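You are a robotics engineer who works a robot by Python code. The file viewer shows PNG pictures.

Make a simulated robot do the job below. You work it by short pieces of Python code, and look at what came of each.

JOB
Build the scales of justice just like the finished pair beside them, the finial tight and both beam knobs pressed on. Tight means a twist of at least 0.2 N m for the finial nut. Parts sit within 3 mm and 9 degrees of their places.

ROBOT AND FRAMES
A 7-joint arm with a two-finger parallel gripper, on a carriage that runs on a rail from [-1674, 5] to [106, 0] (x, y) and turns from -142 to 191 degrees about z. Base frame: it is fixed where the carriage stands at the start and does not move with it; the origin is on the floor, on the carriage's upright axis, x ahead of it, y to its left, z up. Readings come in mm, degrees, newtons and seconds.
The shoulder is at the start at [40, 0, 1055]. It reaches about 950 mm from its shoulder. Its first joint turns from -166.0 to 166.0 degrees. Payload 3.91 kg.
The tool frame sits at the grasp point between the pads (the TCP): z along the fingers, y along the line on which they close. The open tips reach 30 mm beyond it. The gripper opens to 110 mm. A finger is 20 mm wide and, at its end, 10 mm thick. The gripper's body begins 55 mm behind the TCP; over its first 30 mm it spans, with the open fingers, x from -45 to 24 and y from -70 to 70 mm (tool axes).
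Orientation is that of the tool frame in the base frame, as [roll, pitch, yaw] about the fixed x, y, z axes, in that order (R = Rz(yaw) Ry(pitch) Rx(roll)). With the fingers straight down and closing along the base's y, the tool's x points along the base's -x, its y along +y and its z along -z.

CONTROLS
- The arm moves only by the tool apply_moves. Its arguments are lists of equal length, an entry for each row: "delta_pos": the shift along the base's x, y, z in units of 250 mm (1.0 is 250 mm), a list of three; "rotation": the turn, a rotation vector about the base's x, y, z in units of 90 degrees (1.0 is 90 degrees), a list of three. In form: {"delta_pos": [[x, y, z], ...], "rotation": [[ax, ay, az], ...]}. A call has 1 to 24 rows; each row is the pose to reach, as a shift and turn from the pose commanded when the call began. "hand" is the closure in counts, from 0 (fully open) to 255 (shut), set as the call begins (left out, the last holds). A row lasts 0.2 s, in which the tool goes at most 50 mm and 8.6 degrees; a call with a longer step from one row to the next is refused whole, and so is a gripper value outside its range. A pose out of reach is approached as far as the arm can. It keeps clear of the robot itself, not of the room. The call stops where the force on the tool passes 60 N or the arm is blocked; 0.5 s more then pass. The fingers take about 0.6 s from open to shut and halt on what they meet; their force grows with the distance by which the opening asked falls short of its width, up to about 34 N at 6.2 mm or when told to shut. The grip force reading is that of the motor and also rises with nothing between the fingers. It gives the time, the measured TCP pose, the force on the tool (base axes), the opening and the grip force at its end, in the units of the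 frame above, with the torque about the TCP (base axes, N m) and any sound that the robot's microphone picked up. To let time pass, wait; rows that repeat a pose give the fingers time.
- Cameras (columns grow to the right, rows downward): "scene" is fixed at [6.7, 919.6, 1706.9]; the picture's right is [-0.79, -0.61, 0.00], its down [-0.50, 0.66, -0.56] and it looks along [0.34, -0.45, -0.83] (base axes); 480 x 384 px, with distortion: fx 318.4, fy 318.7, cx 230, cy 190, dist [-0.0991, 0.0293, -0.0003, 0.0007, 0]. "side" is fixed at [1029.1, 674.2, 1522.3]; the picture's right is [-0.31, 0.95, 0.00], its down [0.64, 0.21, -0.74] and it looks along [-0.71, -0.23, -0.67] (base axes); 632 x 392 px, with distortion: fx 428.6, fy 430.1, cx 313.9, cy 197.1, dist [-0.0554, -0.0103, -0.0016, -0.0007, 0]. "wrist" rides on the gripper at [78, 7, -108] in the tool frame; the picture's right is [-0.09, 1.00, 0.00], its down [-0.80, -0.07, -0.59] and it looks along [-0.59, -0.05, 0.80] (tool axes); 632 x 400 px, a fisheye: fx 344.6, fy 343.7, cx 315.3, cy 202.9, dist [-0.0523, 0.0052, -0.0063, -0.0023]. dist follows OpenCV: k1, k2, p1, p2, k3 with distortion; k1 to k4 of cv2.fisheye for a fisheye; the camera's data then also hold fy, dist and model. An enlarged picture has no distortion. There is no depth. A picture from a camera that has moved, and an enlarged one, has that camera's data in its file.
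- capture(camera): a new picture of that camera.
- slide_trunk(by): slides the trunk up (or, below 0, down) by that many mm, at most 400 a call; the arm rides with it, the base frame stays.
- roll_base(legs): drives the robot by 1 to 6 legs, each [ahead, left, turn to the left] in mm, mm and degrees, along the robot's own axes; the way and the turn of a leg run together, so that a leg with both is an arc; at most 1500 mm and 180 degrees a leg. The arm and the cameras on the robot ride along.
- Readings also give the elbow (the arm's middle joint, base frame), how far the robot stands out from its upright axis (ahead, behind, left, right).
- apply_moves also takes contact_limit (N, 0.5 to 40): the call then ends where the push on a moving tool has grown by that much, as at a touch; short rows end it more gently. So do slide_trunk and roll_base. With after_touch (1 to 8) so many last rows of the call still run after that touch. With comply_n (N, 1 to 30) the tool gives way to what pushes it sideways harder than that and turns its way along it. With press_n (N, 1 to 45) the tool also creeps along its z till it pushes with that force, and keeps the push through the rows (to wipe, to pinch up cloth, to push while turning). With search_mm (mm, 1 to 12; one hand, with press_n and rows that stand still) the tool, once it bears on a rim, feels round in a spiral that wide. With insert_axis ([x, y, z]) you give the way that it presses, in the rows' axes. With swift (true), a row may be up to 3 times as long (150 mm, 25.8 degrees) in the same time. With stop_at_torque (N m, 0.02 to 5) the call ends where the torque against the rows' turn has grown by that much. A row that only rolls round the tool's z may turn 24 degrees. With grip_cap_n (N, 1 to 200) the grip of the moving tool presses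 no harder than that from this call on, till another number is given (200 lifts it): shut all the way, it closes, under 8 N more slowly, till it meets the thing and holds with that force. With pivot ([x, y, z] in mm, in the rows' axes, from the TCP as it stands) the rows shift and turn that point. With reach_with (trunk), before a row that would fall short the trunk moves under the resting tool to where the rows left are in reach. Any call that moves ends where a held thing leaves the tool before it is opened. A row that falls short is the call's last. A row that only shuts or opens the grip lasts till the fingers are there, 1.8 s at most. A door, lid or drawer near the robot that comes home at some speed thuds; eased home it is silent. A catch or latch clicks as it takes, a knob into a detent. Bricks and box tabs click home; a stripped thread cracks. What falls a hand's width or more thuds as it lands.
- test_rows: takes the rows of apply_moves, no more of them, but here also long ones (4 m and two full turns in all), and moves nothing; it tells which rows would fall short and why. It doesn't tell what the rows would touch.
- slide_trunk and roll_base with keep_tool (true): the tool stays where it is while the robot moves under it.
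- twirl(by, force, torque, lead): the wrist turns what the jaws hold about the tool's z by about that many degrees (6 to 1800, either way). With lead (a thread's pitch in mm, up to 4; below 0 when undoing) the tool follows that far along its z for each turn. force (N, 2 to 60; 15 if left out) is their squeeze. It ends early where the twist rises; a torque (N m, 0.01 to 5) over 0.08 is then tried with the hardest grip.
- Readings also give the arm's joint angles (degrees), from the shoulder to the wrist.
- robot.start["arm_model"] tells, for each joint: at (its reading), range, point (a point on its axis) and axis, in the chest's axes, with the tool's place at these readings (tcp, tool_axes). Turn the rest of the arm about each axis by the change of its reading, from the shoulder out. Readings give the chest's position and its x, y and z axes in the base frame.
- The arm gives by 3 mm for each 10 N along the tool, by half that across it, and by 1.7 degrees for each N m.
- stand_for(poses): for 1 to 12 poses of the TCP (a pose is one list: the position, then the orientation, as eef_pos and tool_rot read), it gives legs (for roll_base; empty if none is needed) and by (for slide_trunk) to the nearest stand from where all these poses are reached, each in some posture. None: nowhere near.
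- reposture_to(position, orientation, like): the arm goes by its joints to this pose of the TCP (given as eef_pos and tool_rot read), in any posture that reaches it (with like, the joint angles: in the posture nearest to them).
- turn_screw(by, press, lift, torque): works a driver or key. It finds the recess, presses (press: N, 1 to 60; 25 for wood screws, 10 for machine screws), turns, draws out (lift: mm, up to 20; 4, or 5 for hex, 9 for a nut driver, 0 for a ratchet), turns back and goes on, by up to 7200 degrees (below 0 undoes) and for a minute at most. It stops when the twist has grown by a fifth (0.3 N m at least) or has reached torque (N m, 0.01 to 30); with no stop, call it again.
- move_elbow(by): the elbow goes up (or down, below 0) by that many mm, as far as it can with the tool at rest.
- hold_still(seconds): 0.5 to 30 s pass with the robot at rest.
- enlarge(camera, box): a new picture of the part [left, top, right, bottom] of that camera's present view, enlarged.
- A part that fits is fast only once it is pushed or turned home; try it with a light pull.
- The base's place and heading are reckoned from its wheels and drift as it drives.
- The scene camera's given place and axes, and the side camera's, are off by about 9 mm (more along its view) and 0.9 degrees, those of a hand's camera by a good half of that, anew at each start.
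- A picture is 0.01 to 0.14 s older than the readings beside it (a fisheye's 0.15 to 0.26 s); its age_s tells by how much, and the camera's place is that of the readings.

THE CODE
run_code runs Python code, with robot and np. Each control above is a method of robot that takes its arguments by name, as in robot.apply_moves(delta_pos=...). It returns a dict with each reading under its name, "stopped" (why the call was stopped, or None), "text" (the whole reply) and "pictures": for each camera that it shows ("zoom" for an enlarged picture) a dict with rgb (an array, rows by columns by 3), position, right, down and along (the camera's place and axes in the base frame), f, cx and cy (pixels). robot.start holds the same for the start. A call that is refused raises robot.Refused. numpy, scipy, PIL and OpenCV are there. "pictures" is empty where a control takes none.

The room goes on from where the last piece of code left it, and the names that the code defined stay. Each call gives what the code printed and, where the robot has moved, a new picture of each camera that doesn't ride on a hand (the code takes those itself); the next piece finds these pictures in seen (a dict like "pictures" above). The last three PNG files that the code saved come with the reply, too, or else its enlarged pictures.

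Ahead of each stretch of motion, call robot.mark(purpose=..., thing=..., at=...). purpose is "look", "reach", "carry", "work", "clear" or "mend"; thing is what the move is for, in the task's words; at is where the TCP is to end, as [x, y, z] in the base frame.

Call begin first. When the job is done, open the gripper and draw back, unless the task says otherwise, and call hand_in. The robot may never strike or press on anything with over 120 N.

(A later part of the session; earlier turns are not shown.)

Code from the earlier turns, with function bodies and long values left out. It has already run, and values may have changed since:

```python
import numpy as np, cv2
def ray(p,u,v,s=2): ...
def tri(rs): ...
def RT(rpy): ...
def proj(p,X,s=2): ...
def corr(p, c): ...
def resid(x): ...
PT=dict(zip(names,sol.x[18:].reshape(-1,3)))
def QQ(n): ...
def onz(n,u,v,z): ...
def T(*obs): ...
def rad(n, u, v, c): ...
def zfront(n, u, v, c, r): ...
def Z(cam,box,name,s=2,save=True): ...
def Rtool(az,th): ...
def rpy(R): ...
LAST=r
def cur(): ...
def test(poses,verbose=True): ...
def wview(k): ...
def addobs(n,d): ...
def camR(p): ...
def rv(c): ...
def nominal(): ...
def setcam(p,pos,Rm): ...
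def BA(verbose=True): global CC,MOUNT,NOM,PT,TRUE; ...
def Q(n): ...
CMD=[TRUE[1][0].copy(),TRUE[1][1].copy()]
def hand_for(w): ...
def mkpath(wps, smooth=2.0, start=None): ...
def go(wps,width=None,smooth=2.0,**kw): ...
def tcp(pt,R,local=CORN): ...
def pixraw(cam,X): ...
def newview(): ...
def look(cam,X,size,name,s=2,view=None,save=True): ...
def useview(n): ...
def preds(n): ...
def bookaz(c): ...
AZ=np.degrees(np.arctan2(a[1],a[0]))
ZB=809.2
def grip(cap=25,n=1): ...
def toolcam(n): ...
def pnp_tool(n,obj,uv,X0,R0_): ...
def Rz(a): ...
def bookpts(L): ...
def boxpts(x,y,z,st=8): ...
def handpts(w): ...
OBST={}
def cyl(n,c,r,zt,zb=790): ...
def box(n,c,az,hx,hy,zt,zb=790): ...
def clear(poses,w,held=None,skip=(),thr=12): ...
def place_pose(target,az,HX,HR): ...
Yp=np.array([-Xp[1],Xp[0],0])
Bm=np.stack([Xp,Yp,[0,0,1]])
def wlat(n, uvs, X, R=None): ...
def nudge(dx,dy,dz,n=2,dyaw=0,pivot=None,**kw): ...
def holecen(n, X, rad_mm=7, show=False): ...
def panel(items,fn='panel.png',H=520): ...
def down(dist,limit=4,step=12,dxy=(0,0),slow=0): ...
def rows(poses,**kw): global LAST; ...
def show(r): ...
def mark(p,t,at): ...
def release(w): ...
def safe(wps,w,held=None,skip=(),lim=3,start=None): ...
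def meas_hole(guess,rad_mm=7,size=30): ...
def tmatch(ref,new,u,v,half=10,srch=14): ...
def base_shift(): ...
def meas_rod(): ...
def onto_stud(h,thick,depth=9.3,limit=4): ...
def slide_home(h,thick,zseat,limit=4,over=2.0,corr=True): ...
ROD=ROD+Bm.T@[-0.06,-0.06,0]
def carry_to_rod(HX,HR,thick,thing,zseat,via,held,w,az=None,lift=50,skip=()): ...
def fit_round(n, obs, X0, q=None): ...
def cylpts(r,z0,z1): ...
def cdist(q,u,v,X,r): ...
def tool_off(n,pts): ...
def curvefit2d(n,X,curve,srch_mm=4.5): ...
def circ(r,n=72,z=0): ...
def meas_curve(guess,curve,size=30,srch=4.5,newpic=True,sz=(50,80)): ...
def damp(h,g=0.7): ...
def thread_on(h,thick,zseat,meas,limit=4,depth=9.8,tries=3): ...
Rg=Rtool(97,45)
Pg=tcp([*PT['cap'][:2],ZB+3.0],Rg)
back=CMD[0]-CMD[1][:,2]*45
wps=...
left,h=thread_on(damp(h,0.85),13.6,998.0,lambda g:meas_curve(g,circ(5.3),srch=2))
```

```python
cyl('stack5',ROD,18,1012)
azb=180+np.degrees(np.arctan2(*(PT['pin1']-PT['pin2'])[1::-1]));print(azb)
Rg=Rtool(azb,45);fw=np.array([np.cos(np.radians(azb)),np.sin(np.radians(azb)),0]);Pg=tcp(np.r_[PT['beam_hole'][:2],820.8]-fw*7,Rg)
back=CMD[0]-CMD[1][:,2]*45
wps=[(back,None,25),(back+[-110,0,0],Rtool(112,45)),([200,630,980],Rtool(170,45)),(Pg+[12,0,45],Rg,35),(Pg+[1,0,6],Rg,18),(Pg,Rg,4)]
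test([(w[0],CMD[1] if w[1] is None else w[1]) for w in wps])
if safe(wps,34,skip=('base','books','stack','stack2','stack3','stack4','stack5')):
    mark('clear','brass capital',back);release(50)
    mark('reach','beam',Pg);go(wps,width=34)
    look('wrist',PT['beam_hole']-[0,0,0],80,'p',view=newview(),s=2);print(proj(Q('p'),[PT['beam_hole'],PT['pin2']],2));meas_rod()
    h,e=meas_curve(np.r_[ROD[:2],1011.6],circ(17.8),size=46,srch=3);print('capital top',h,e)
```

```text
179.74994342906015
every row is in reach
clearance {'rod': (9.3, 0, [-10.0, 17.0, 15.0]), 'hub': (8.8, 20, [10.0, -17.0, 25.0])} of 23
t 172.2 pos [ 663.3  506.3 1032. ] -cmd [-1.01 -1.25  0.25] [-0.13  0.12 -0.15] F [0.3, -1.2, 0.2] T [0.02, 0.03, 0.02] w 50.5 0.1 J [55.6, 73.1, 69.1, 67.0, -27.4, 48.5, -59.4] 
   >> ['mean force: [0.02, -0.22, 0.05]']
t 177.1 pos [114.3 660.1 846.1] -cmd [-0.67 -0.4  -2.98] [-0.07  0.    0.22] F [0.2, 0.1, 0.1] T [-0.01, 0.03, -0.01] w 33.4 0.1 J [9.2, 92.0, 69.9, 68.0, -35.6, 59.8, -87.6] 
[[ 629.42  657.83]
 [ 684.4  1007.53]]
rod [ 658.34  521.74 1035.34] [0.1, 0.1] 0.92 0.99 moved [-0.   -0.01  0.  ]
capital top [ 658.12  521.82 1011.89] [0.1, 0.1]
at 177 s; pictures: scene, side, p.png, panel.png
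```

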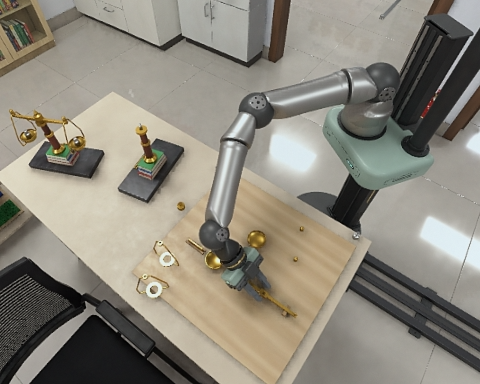

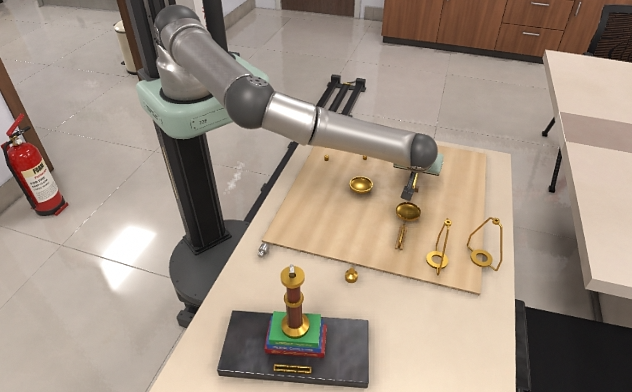

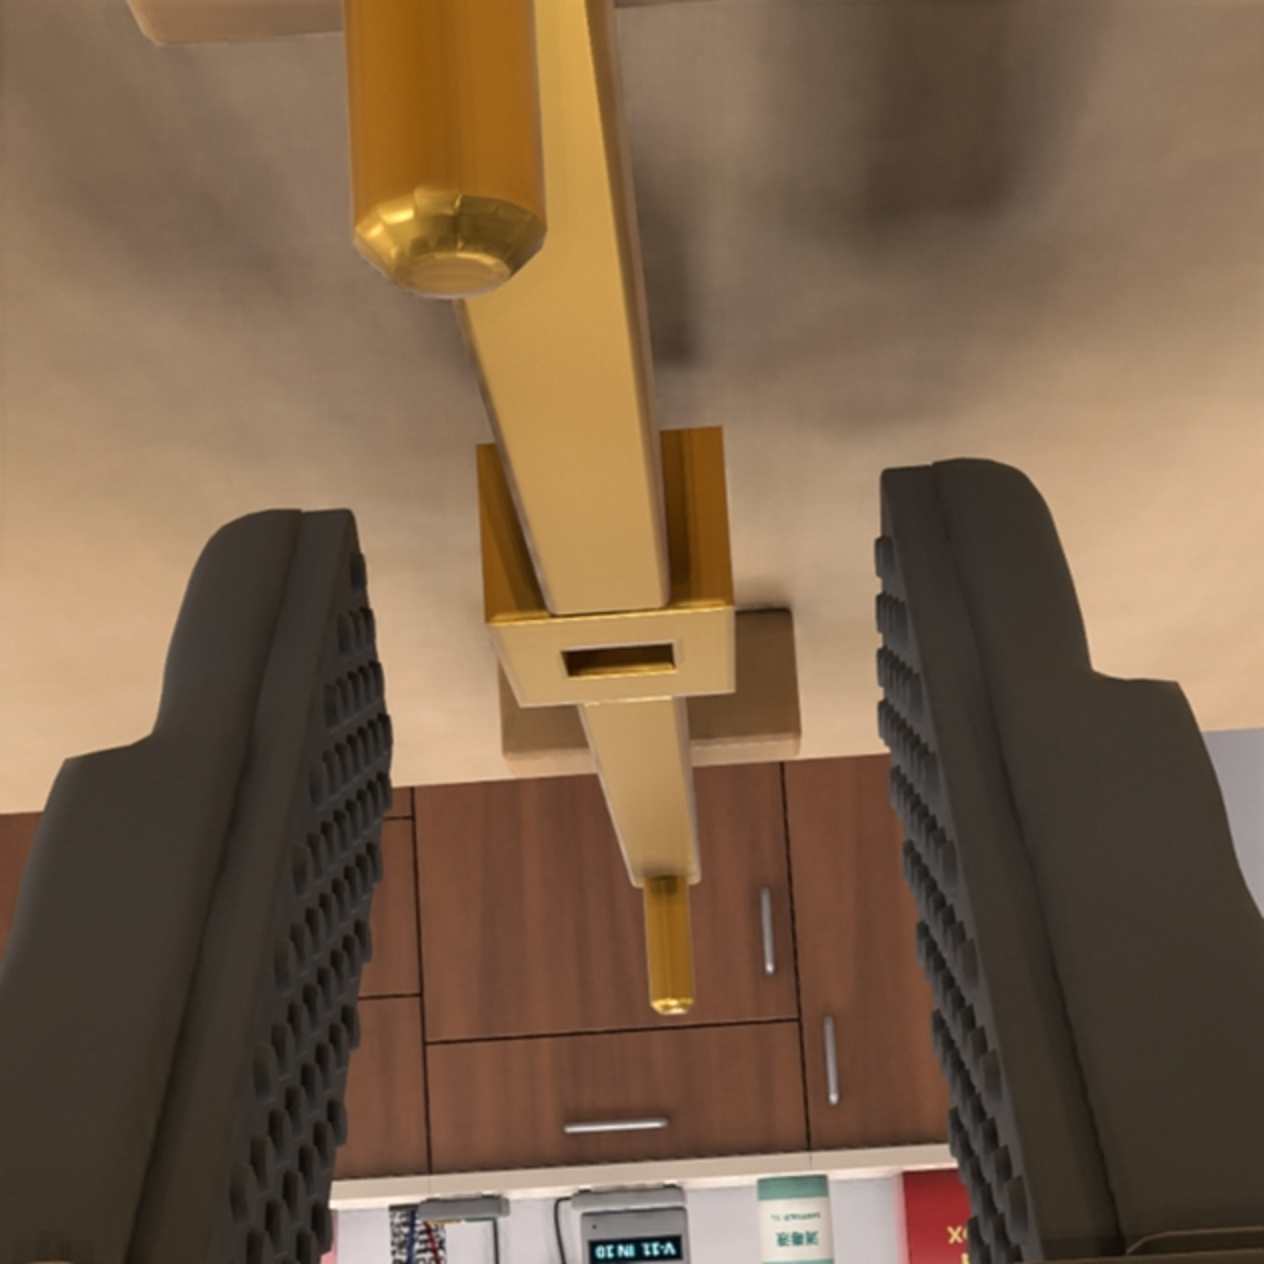

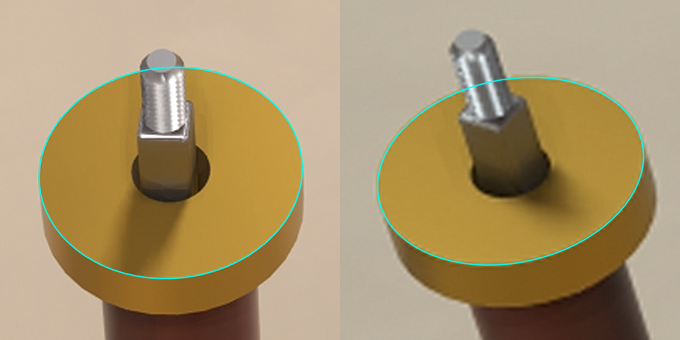

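```python
grip(30)
look('wrist',PT['beam_hole']-[0,0,0],80,'p',view=newview(),s=2);print(proj(Q('p'),[PT['beam_hole'],PT['pin2'],PT['pin1']],2))
```

```text
t 178.1 pos [112.7 658.5 847.6] -cmd [-2.27 -2.   -1.48] [-0.    0.    0.15] F [0.1, 0.3, 0.0] T [-0.02, -0.01, -0.03] w 15.7 29.4 J [9.2, 91.9, 69.9, 68.0, -35.5, 59.8, -87.6] 
   >> ['mean force: [-0.16, 0.32, -0.05]']
[[ 629.42  657.83]
 [ 684.4  1007.53]
 [ 466.59  228.72]]
at 178 s; pictures: scene, side, p.png
```

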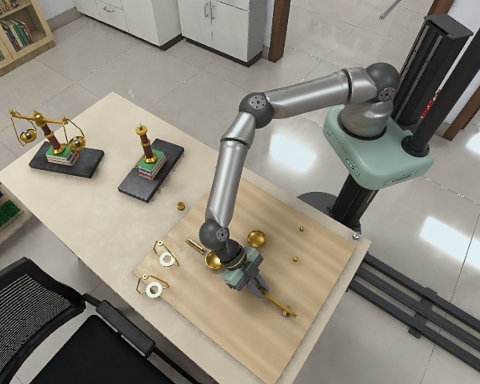

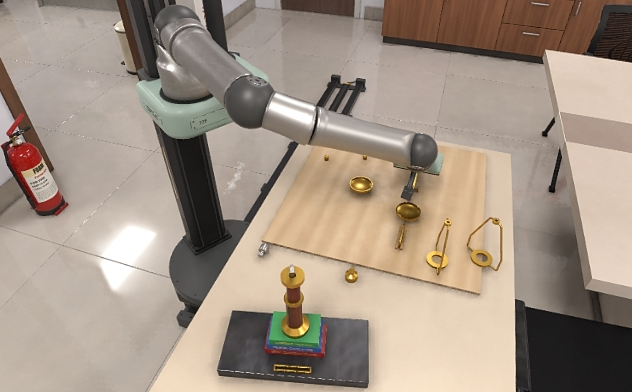

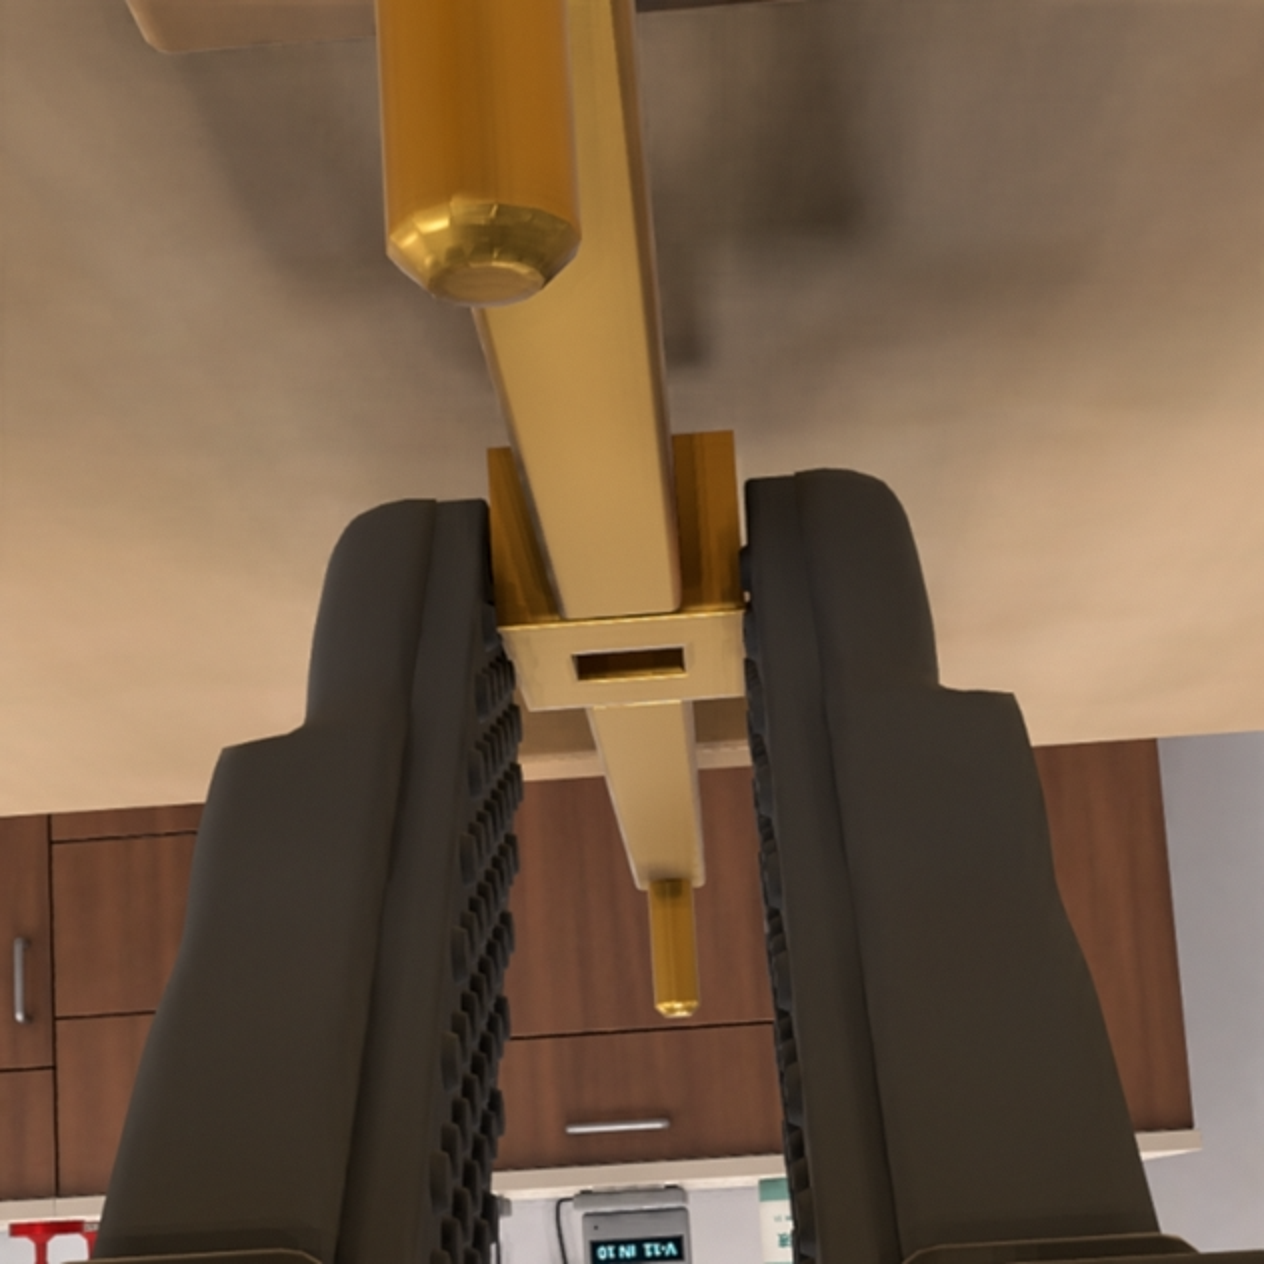

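```python
for k in('beam','hub','pin1','pin2'): OBST.pop(k)
box('blocks',[94,660],0,80,15,824)
HX=CMD[1].T@(np.r_[PT['beam_hole'][:2],830.7]-CMD[0]);HR=CMD[1].T@Rz(azb)
HX,HR=pnp_tool('p',[[0,0,0],[-99.65,0,14.4],[99.65,0,14.4],[-11.8,-7.85,0],[-11.8,7.85,0],[11.8,-7.85,0],[11.8,7.85,0],[-11.8,-7.85,-11.7],[-11.8,7.85,-11.7]],[(630,663.5),(486,281),(678,1011),(498,626),(746,607),(529,712),(745,696),(487,448),(734,430)],HX,HR)
held=HX+np.vstack([boxpts((-106,106),(-4,4),(-8,14),6),boxpts((-12,12),(-8,8),(-12,0),4)])@HR.T
OFF=np.array([2.6,0,0])
def square(a,az,n=18):
    t=np.linspace(-a,a,n,endpoint=False)+a/n;p=np.vstack([np.c_[t,np.full(n,-a)],np.c_[np.full(n,a),t],np.c_[-t,np.full(n,a)],np.c_[np.full(n,-a),-t]]);return np.c_[p,np.zeros(len(p))]@Rz(az).T
if carry_to_rod(HX,HR,11.7,'beam',1011.9,lambda P,R:[([220,620,1030],Rtool(160,45)),([500,535,1085],Rtool(112,45))],held,16,skip=()):
    h,e=meas_curve(ROD+[0,0,16],square(3.9,AZ));print(e,'hole-rod',Bm@(h-ROD))
    look('wrist',ROD+[0,0,8],80,'i3',view=newview(),s=1)
```

```text
pnp d [ 0.13  0.04 -1.42 -0.04  0.53 -0.34] res [-0.1  0.6 -0.  -1.5 -0.  -4.6 -1.3  3.   1.1  3.9  0.3 -2.2  0.1 -1.5 -0.2  1.5  0.3  0.8]
clearance {'rod': (4.0, 20, [10.0, 0.0, 32.0]), 'blocks': (3.0, 0, [-2.0, 8.0, 44.0])} of 21
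t 182.7 pos [ 664.8  501.7 1066.4] -cmd [-0.64 -0.88 -2.93] [-0.05  0.09  0.31] F [0.4, 0.0, -1.5] T [-0.03, -0.05, 0.01] w 15.7 29.1 J [56.1, 70.5, 70.4, 65.9, -25.4, 51.8, -59.6] 
[0.1, 0.1] hole-rod [-0.3   1.79 14.27]
at 183 s; pictures: scene, side, panel.png, i3.png
```

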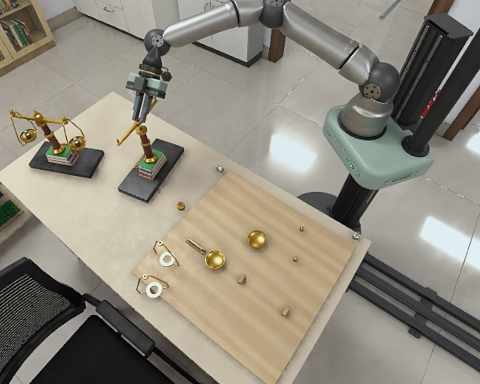

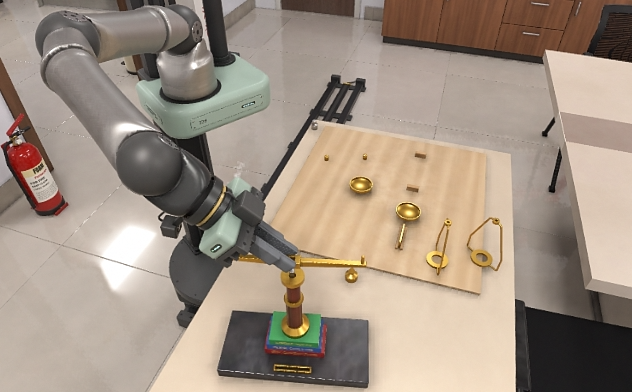

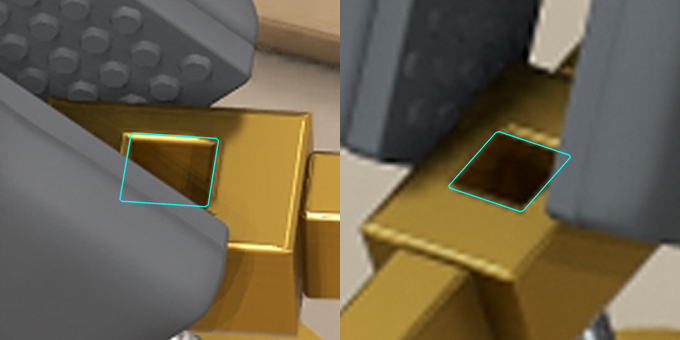

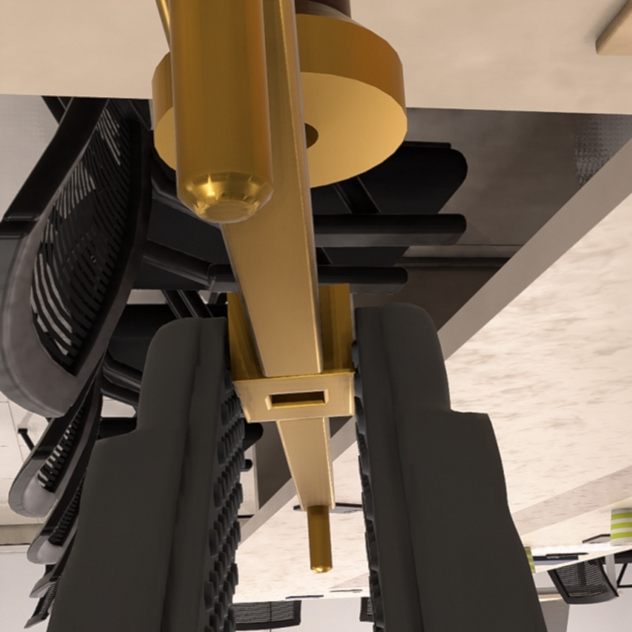

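```python
fp,e=meas_curve(h+Yp*99.65+[0,0,13.5],circ(2.2,36),size=16,srch=2.5,sz=(40,70));print(e,'far pin - hole',Bm@(fp-h))
r=onto_stud(damp(h,0.9),11.7,depth=9.8)
look('side',ROD+[0,4,1],30,'i1');look('scene',ROD+[0,4,1],40,'i2');
```

```text
[0.1, 0.1] far pin - hole [-0.55 98.99 14.21]
t 183.9 pos [ 666.6  500.5 1054.4] -cmd [ 0.54 -0.57 -2.55] [-0.05  0.09  0.31] F [-0.3, -0.5, -1.2] T [-0.05, 0.0, -0.01] w 15.7 29.3 J [56.4, 71.3, 70.0, 66.4, -25.6, 50.9, -60.3]
at 184 s; pictures: scene, side, panel.png, i1.png, i2.png
```

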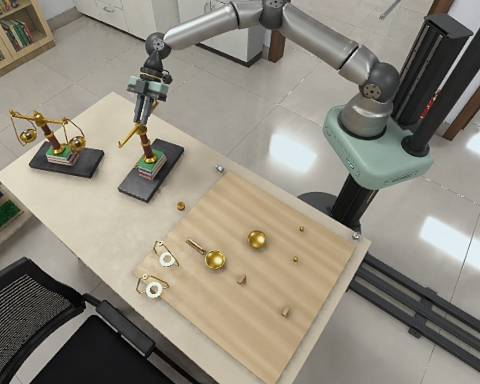

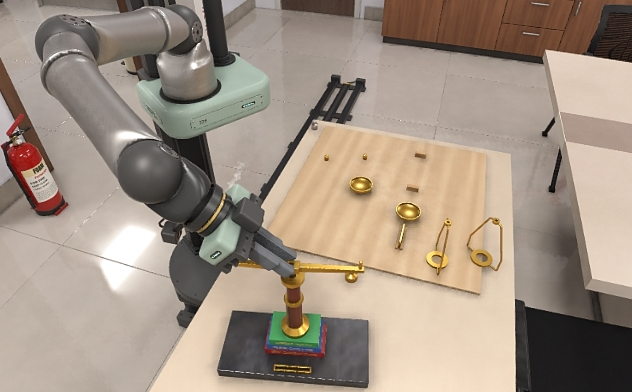

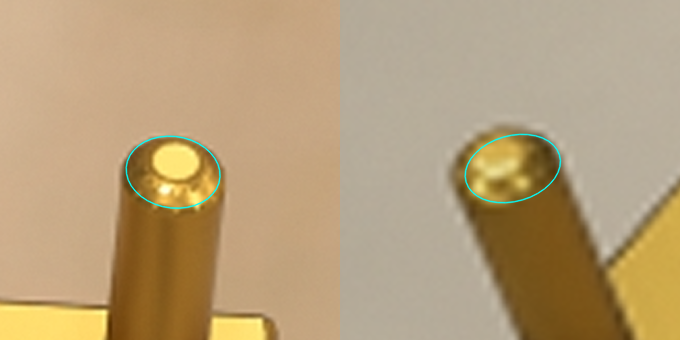

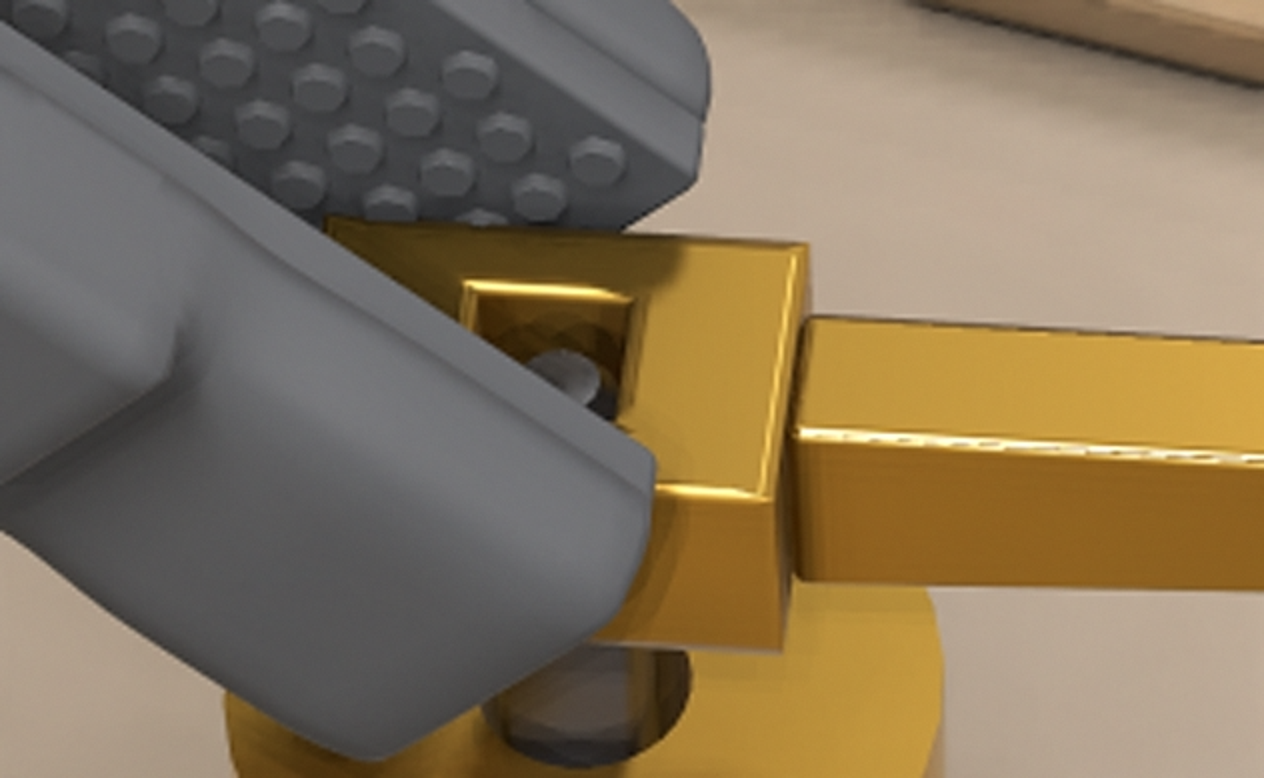

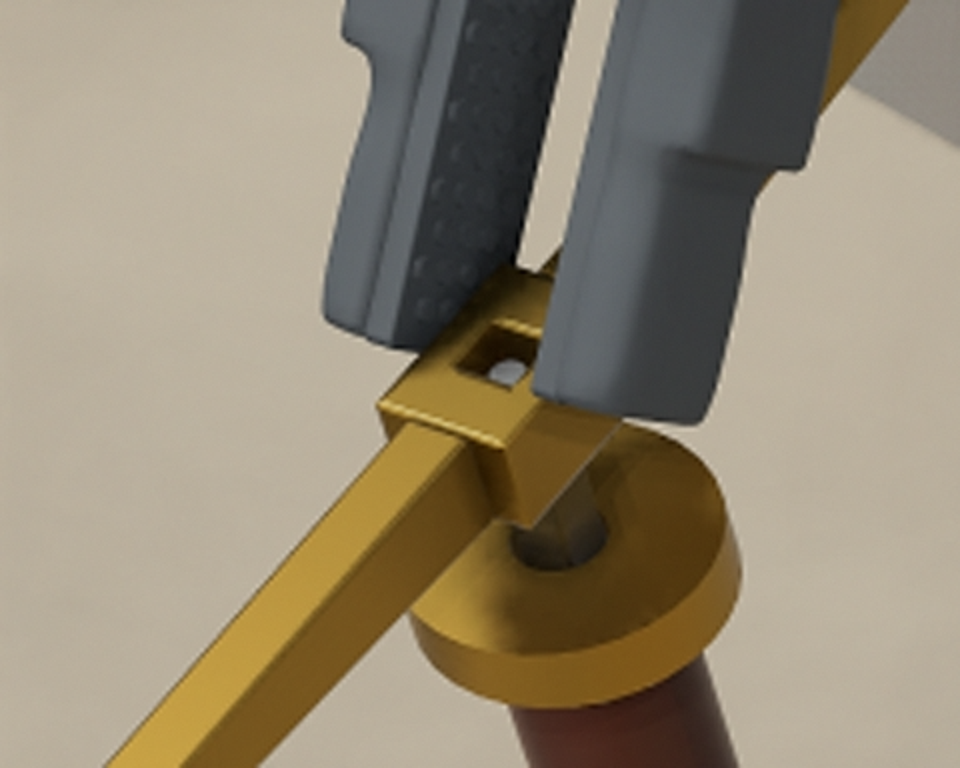

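```python
a,e1=T(('i1',808,243),('i2',506,449));b,e2=T(('i1',771,500),('i2',377,404));print(e1,e2,Bm@(a-ROD),Bm@(b-ROD))
c=onz('i1',328,217,(a[2]+b[2])/2);h=(b+c)/2;print('centre by diagonal',Bm@(h-ROD),'by front',Bm@((a+b)/2-Yp*11.8-ROD))
print('hole corners',[Bm@(onz('i1',u,v,h[2])-ROD) for u,v in[(474,293),(634,303),(616,424)]],[Bm@(onz('i2',u,v,h[2])-ROD) for u,v in[(454,370),(510,390),(495,326)]])
```

```text
[0.1, 0.1] [0.1, 0.1] [-7.91 11.18  2.04] [ 8.11 11.21  2.25]
centre by diagonal [ 0.35 -0.51  2.2 ] by front [ 0.1  -0.6   2.15]
hole corners [array([-3.24, -4.49,  2.2 ]), array([-3.27,  3.32,  2.2 ]), array([4.2 , 3.37, 2.2 ])] [array([3.59, 3.43, 2.2 ]), array([-3.5 ,  3.57,  2.2 ]), array([ 3.35, -3.93,  2.2 ])]
at 184 s; pictures: none, as the robot has not moved
```

```python
h=ROD+Bm.T@[0.2,-0.55,2.2]
r,left=slide_home(damp(h,0.85),11.7,1011.9,limit=4)
look('side',ROD+[0,4,-6],40,'i1');look('scene',ROD+[0,4,-6],45,'i2');
```

```text
t 185.5 pos [ 664.6  501.9 1052.6] -cmd [-1.19  0.41 -2.55] [0.16 0.07 0.24] F [1.5, 0.8, 0.9] T [0.01, 0.0, 0.02] w 15.7 29.2 J [56.3, 71.5, 69.9, 66.4, -25.6, 50.7, -60.4] STOP stopped in row 5: the force on the tool changed by as much as was asked; the commanded pose now lies on the row's line, as far along as the tool got
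height over seat 12.14
at 186 s; pictures: scene, side, i1.png, i2.png
```

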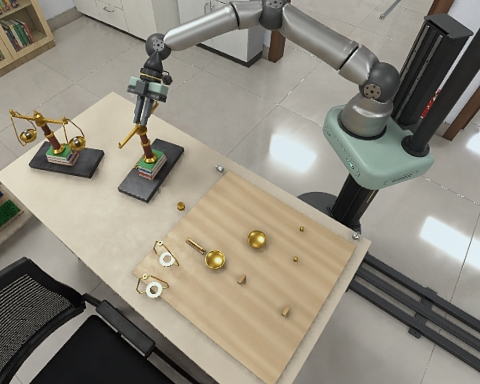

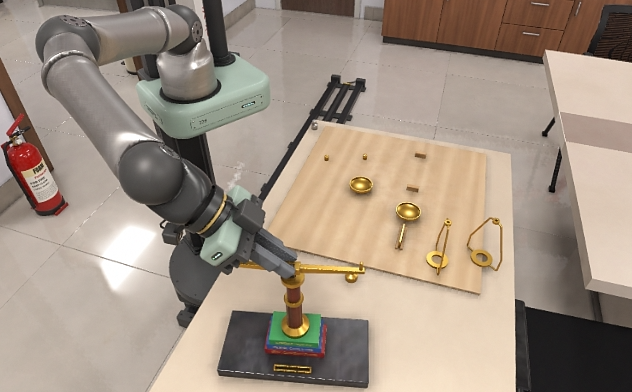

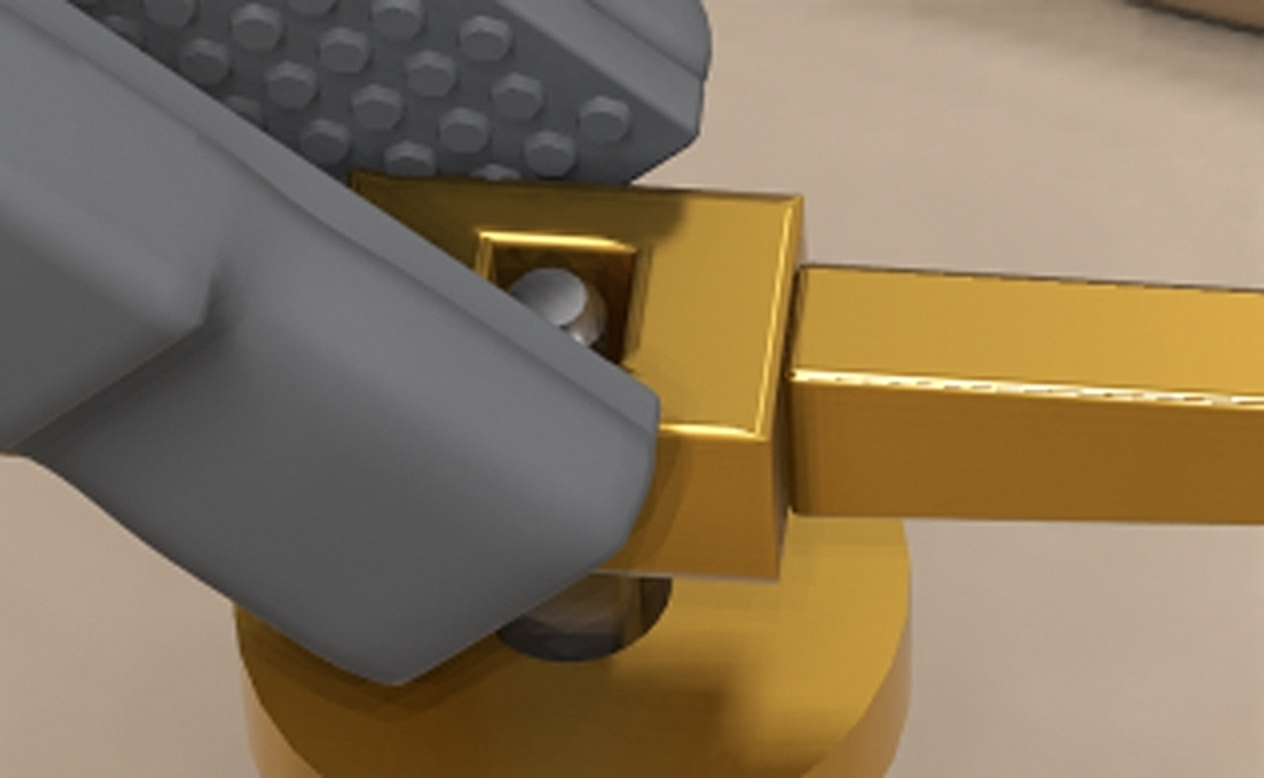

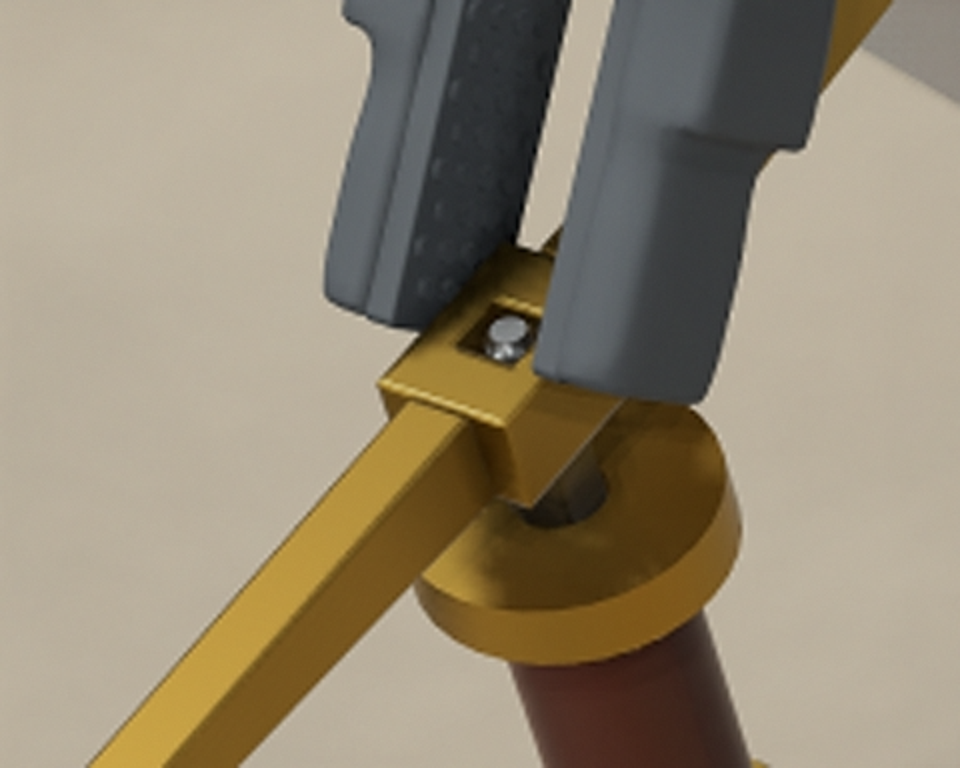

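```python
a,e1=T(('i1',803,197),('i2',507,427));b,e2=T(('i1',769,438),('i2',377,383));print(e1,e2,Bm@(a-ROD),Bm@(b-ROD))
c=onz('i1',352,171,(a[2]+b[2])/2);h=(b+c)/2;print('centre by diagonal',Bm@(h-ROD),'by front',Bm@((a+b)/2-Yp*11.8-ROD))
print('tip',Bm@(T(('i1',551,296),('i2',508,330))[0]-ROD))
print('hole corners',[Bm@(onz('i1',u,v,h[2])-ROD) for u,v in[(491,243),(637,253),(622,364)]],[Bm@(onz('i2',u,v,h[2])-ROD) for u,v in[(457,346),(512,367),(496,303)]])
```

```text
[0.2, 0.2] [0.1, 0.1] [-7.92 12.1  -0.29] [ 8.11 12.22 -0.07]
centre by diagonal [ 0.32  0.47 -0.12] by front [ 0.1   0.36 -0.18]
tip [-0.11 -0.03 -0.05]
hole corners [array([-3.28, -3.44, -0.12]), array([-3.25,  4.16, -0.12]), array([ 4.02,  4.27, -0.12])] [array([ 3.55,  3.96, -0.12]), array([-3.55,  4.26, -0.12]), array([ 3.4 , -3.2 , -0.12])]
at 186 s; pictures: none, as the robot has not moved
```

```python
h=ROD+Bm.T@[0.28,0.42,-0.15]
r,left=slide_home(h,11.7,1011.9,limit=4)
look('side',ROD+[0,4,-12],45,'i1',s=2 if left>3 else 1)
if left>3: look('scene',ROD+[0,4,-6],45,'i2');
```

```text
t 186.6 pos [ 666.6  499.7 1053. ] -cmd [ 0.91 -1.54 -1.78] [-0.05  0.09  0.31] F [0.8, 0.1, -1.9] T [-0.06, -0.01, 0.01] w 15.7 29.1 J [56.3, 71.4, 69.8, 66.6, -25.5, 50.6, -60.4] STOP stopped in row 3: the force on the tool changed by as much as was asked; the commanded pose now lies on the row's line, as far along as the tool got
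height over seat 11.22
at 187 s; pictures: scene, side, i1.png, i2.png
```

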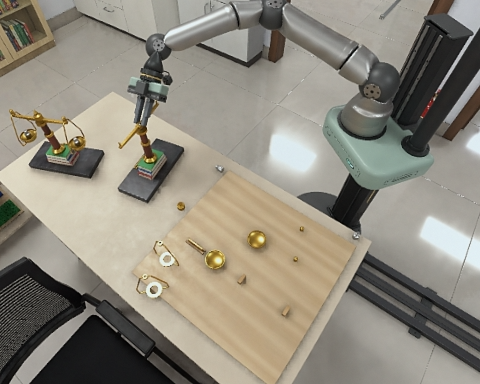

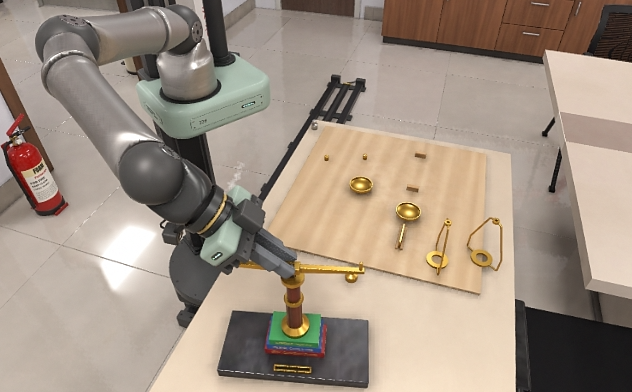

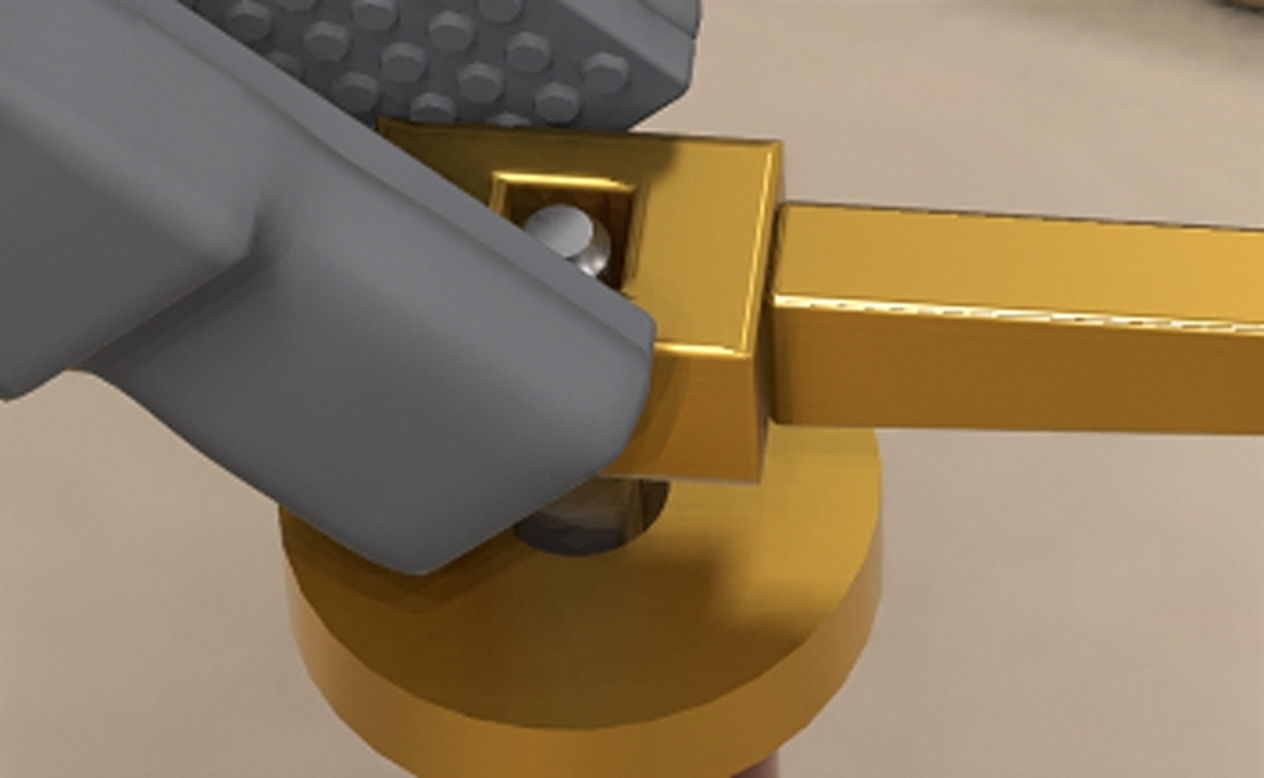

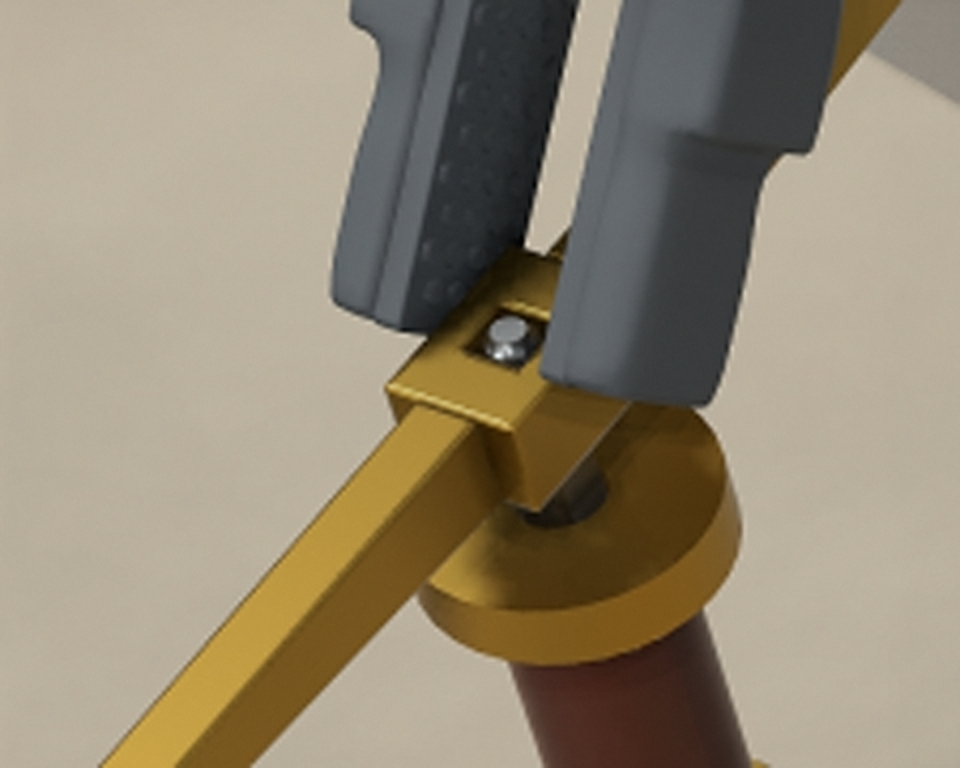

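```python
a,e1=T(('i1',782,141),('i2',514,433));b,e2=T(('i1',753,356),('i2',385,389));print(e1,e2,Bm@(a-ROD),Bm@(b-ROD))
c=onz('i1',379,119,(a[2]+b[2])/2);h=(b+c)/2;print('centre by diagonal',Bm@(h-ROD),'by front',Bm@((a+b)/2-Yp*11.8-ROD))
print('tip',Bm@(T(('i1',562,230),('i2',508,330))[0]-ROD))
print('hole corners',[Bm@(onz('i1',u,v,h[2])-ROD) for u,v in[(503,183),(634,192),(621,291)]],[Bm@(onz('i2',u,v,h[2])-ROD) for u,v in[(464,353),(519,373),(503,309)]])
look('wrist',ROD+[0,0,-8],50,'i3',view=newview(),s=1);
```

```text
[0.1, 0.1] [0.1, 0.1] [-8.53 11.94 -0.99] [ 7.45 12.06 -0.82]
centre by diagonal [-0.3   0.22 -0.87] by front [-0.54  0.2  -0.91]
tip [-0.14  0.05 -0.  ]
hole corners [array([-3.88, -3.76, -0.87]), array([-3.85,  3.91, -0.87]), array([ 3.44,  4.05, -0.87])] [array([ 2.88,  3.96, -0.87]), array([-4.13,  4.13, -0.87]), array([ 2.82, -3.32, -0.87])]
at 187 s; pictures: i3.png
```

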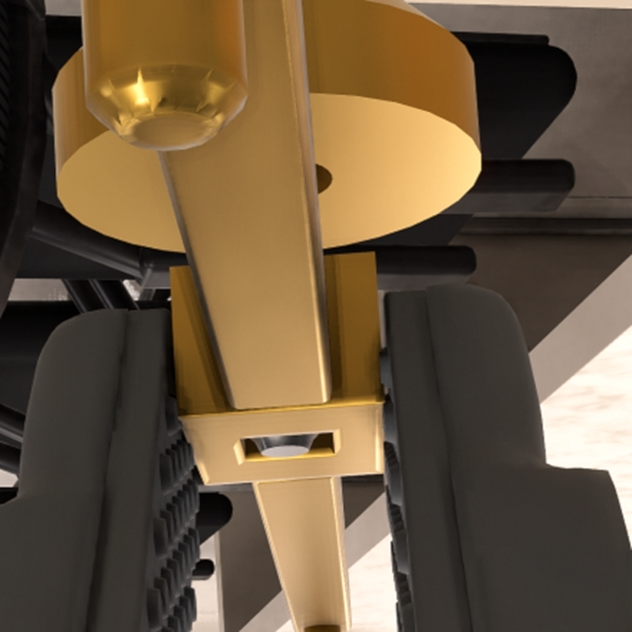

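```python
h=ROD+Bm.T@[-0.15,0.1,-0.9]
r,left=slide_home(h,11.7,1011.9,limit=6)
look('side',ROD+[0,4,-12],45,'i1',s=2 if left>3 else 1)
if left>3: look('scene',ROD+[0,4,-6],45,'i2');
```

```text
t 188.5 pos [ 664.7  500.4 1041.1] -cmd [-1.16 -0.77 -0.84] [0.06 0.04 0.24] F [0.4, -1.1, 0.9] T [0.0, -0.01, -0.01] w 15.7 29.1 J [56.4, 72.3, 69.3, 66.9, -25.7, 49.7, -61.0] 
height over seat -2.0
at 189 s; pictures: scene, side, i1.png
```

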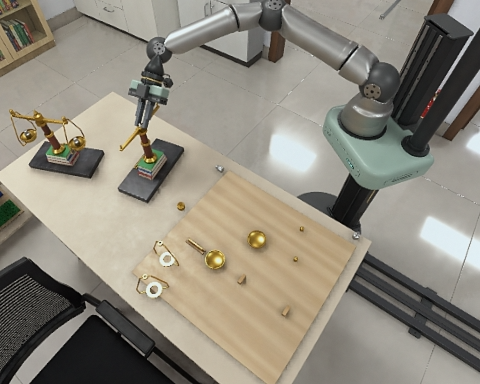

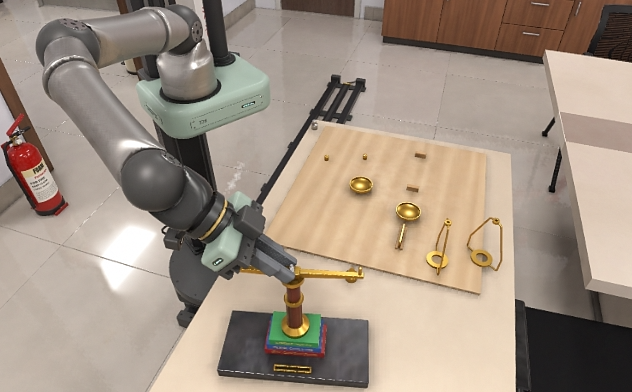

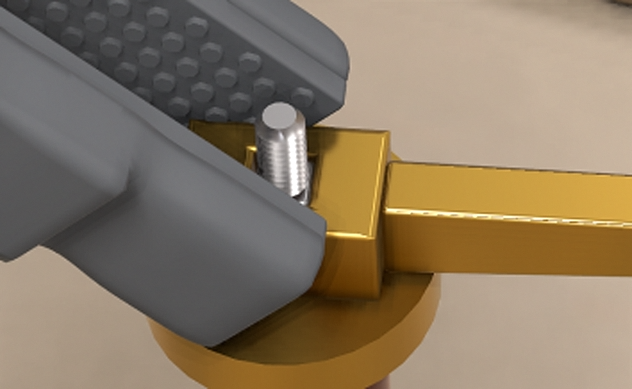

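```python
c=PT['fin_tip'];look('side',c-[0,0,18],60,'i1',save=False);look('scene',c-[0,0,18],80,'i2',save=False)
print(c,rad('c3',1012,495,c),rad('c3',1141,500,c),zfront('c3',1078,547,c,12.7),zfront('c3',1076,586,c,12.7),'table',zfront('c2',530,602,PT['lowcol'],12.9))
box('beam',ROD,AZ,106,4,1024,1012);cyl('pinN',ROD-Yp*99.65,3,1039,1020);cyl('pinF',ROD+Yp*99.65,3,1039,1020)
ZT0=801.8
Rg=Rtool(60,0);Pg=np.r_[c[:2],ZT0+3.5+30]
back=CMD[0]-CMD[1][:,2]*40+[0,0,12]
wps=[(back,None,22),(back+[-110,10,10],Rtool(92,33)),(Pg+[8,-8,110],Rg),(Pg+[0,0,50],Rg,40),(Pg+[0,0,6],Rg,20),(Pg,Rg,4)]
test([(w[0],CMD[1] if w[1] is None else w[1]) for w in wps])
if safe(wps,40,skip=('base','books','stack','stack2','stack3','stack4','stack5')):
    mark('clear','beam',back);release(32)
    mark('reach','finial nut',Pg);go(wps,width=42)
    look('wrist',c-[0,0,20],70,'p',view=newview(),s=2);print(proj(Q('p'),[c],2));meas_rod()
    look('side',ROD+[0,0,-10],150,'i1',s=1)
```

```text
[476.44 577.45 837.51] (12.78, 812.4) (13.46, 815.2) 813.6 800.7 table 801.2
every row is in reach
clearance {'fin': (7.0, 16, [0.0, 20.0, 10.0])} of 18
t 189.1 pos [ 665.7  499.4 1040. ] -cmd [-0.16 -1.77 -1.94] [0.06 0.04 0.24] F [1.0, 0.4, -0.1] T [0.02, 0.02, -0.01] w 31.5 0.2 J [56.4, 72.3, 69.3, 66.9, -25.7, 49.6, -61.0] 
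   >> ['mean force: [0.18, -0.26, 0.62]']
t 193.1 pos [475.2 576.7 833.3] -cmd [-1.24 -0.75 -2.  ] [-0.04  0.14  0.3 ] F [-0.2, -0.4, -0.6] T [0.0, 0.02, 0.0] w 41.6 0.0 J [13.2, 68.5, 27.4, 68.8, -33.6, 50.5, 16.1] 
[[630.6  851.19]]
rod [ 658.35  521.73 1035.37] [0.1, 0.1] 0.86 0.82 moved [-0.   -0.03  0.03]
at 193 s; pictures: scene, side, p.png, i1.png
```

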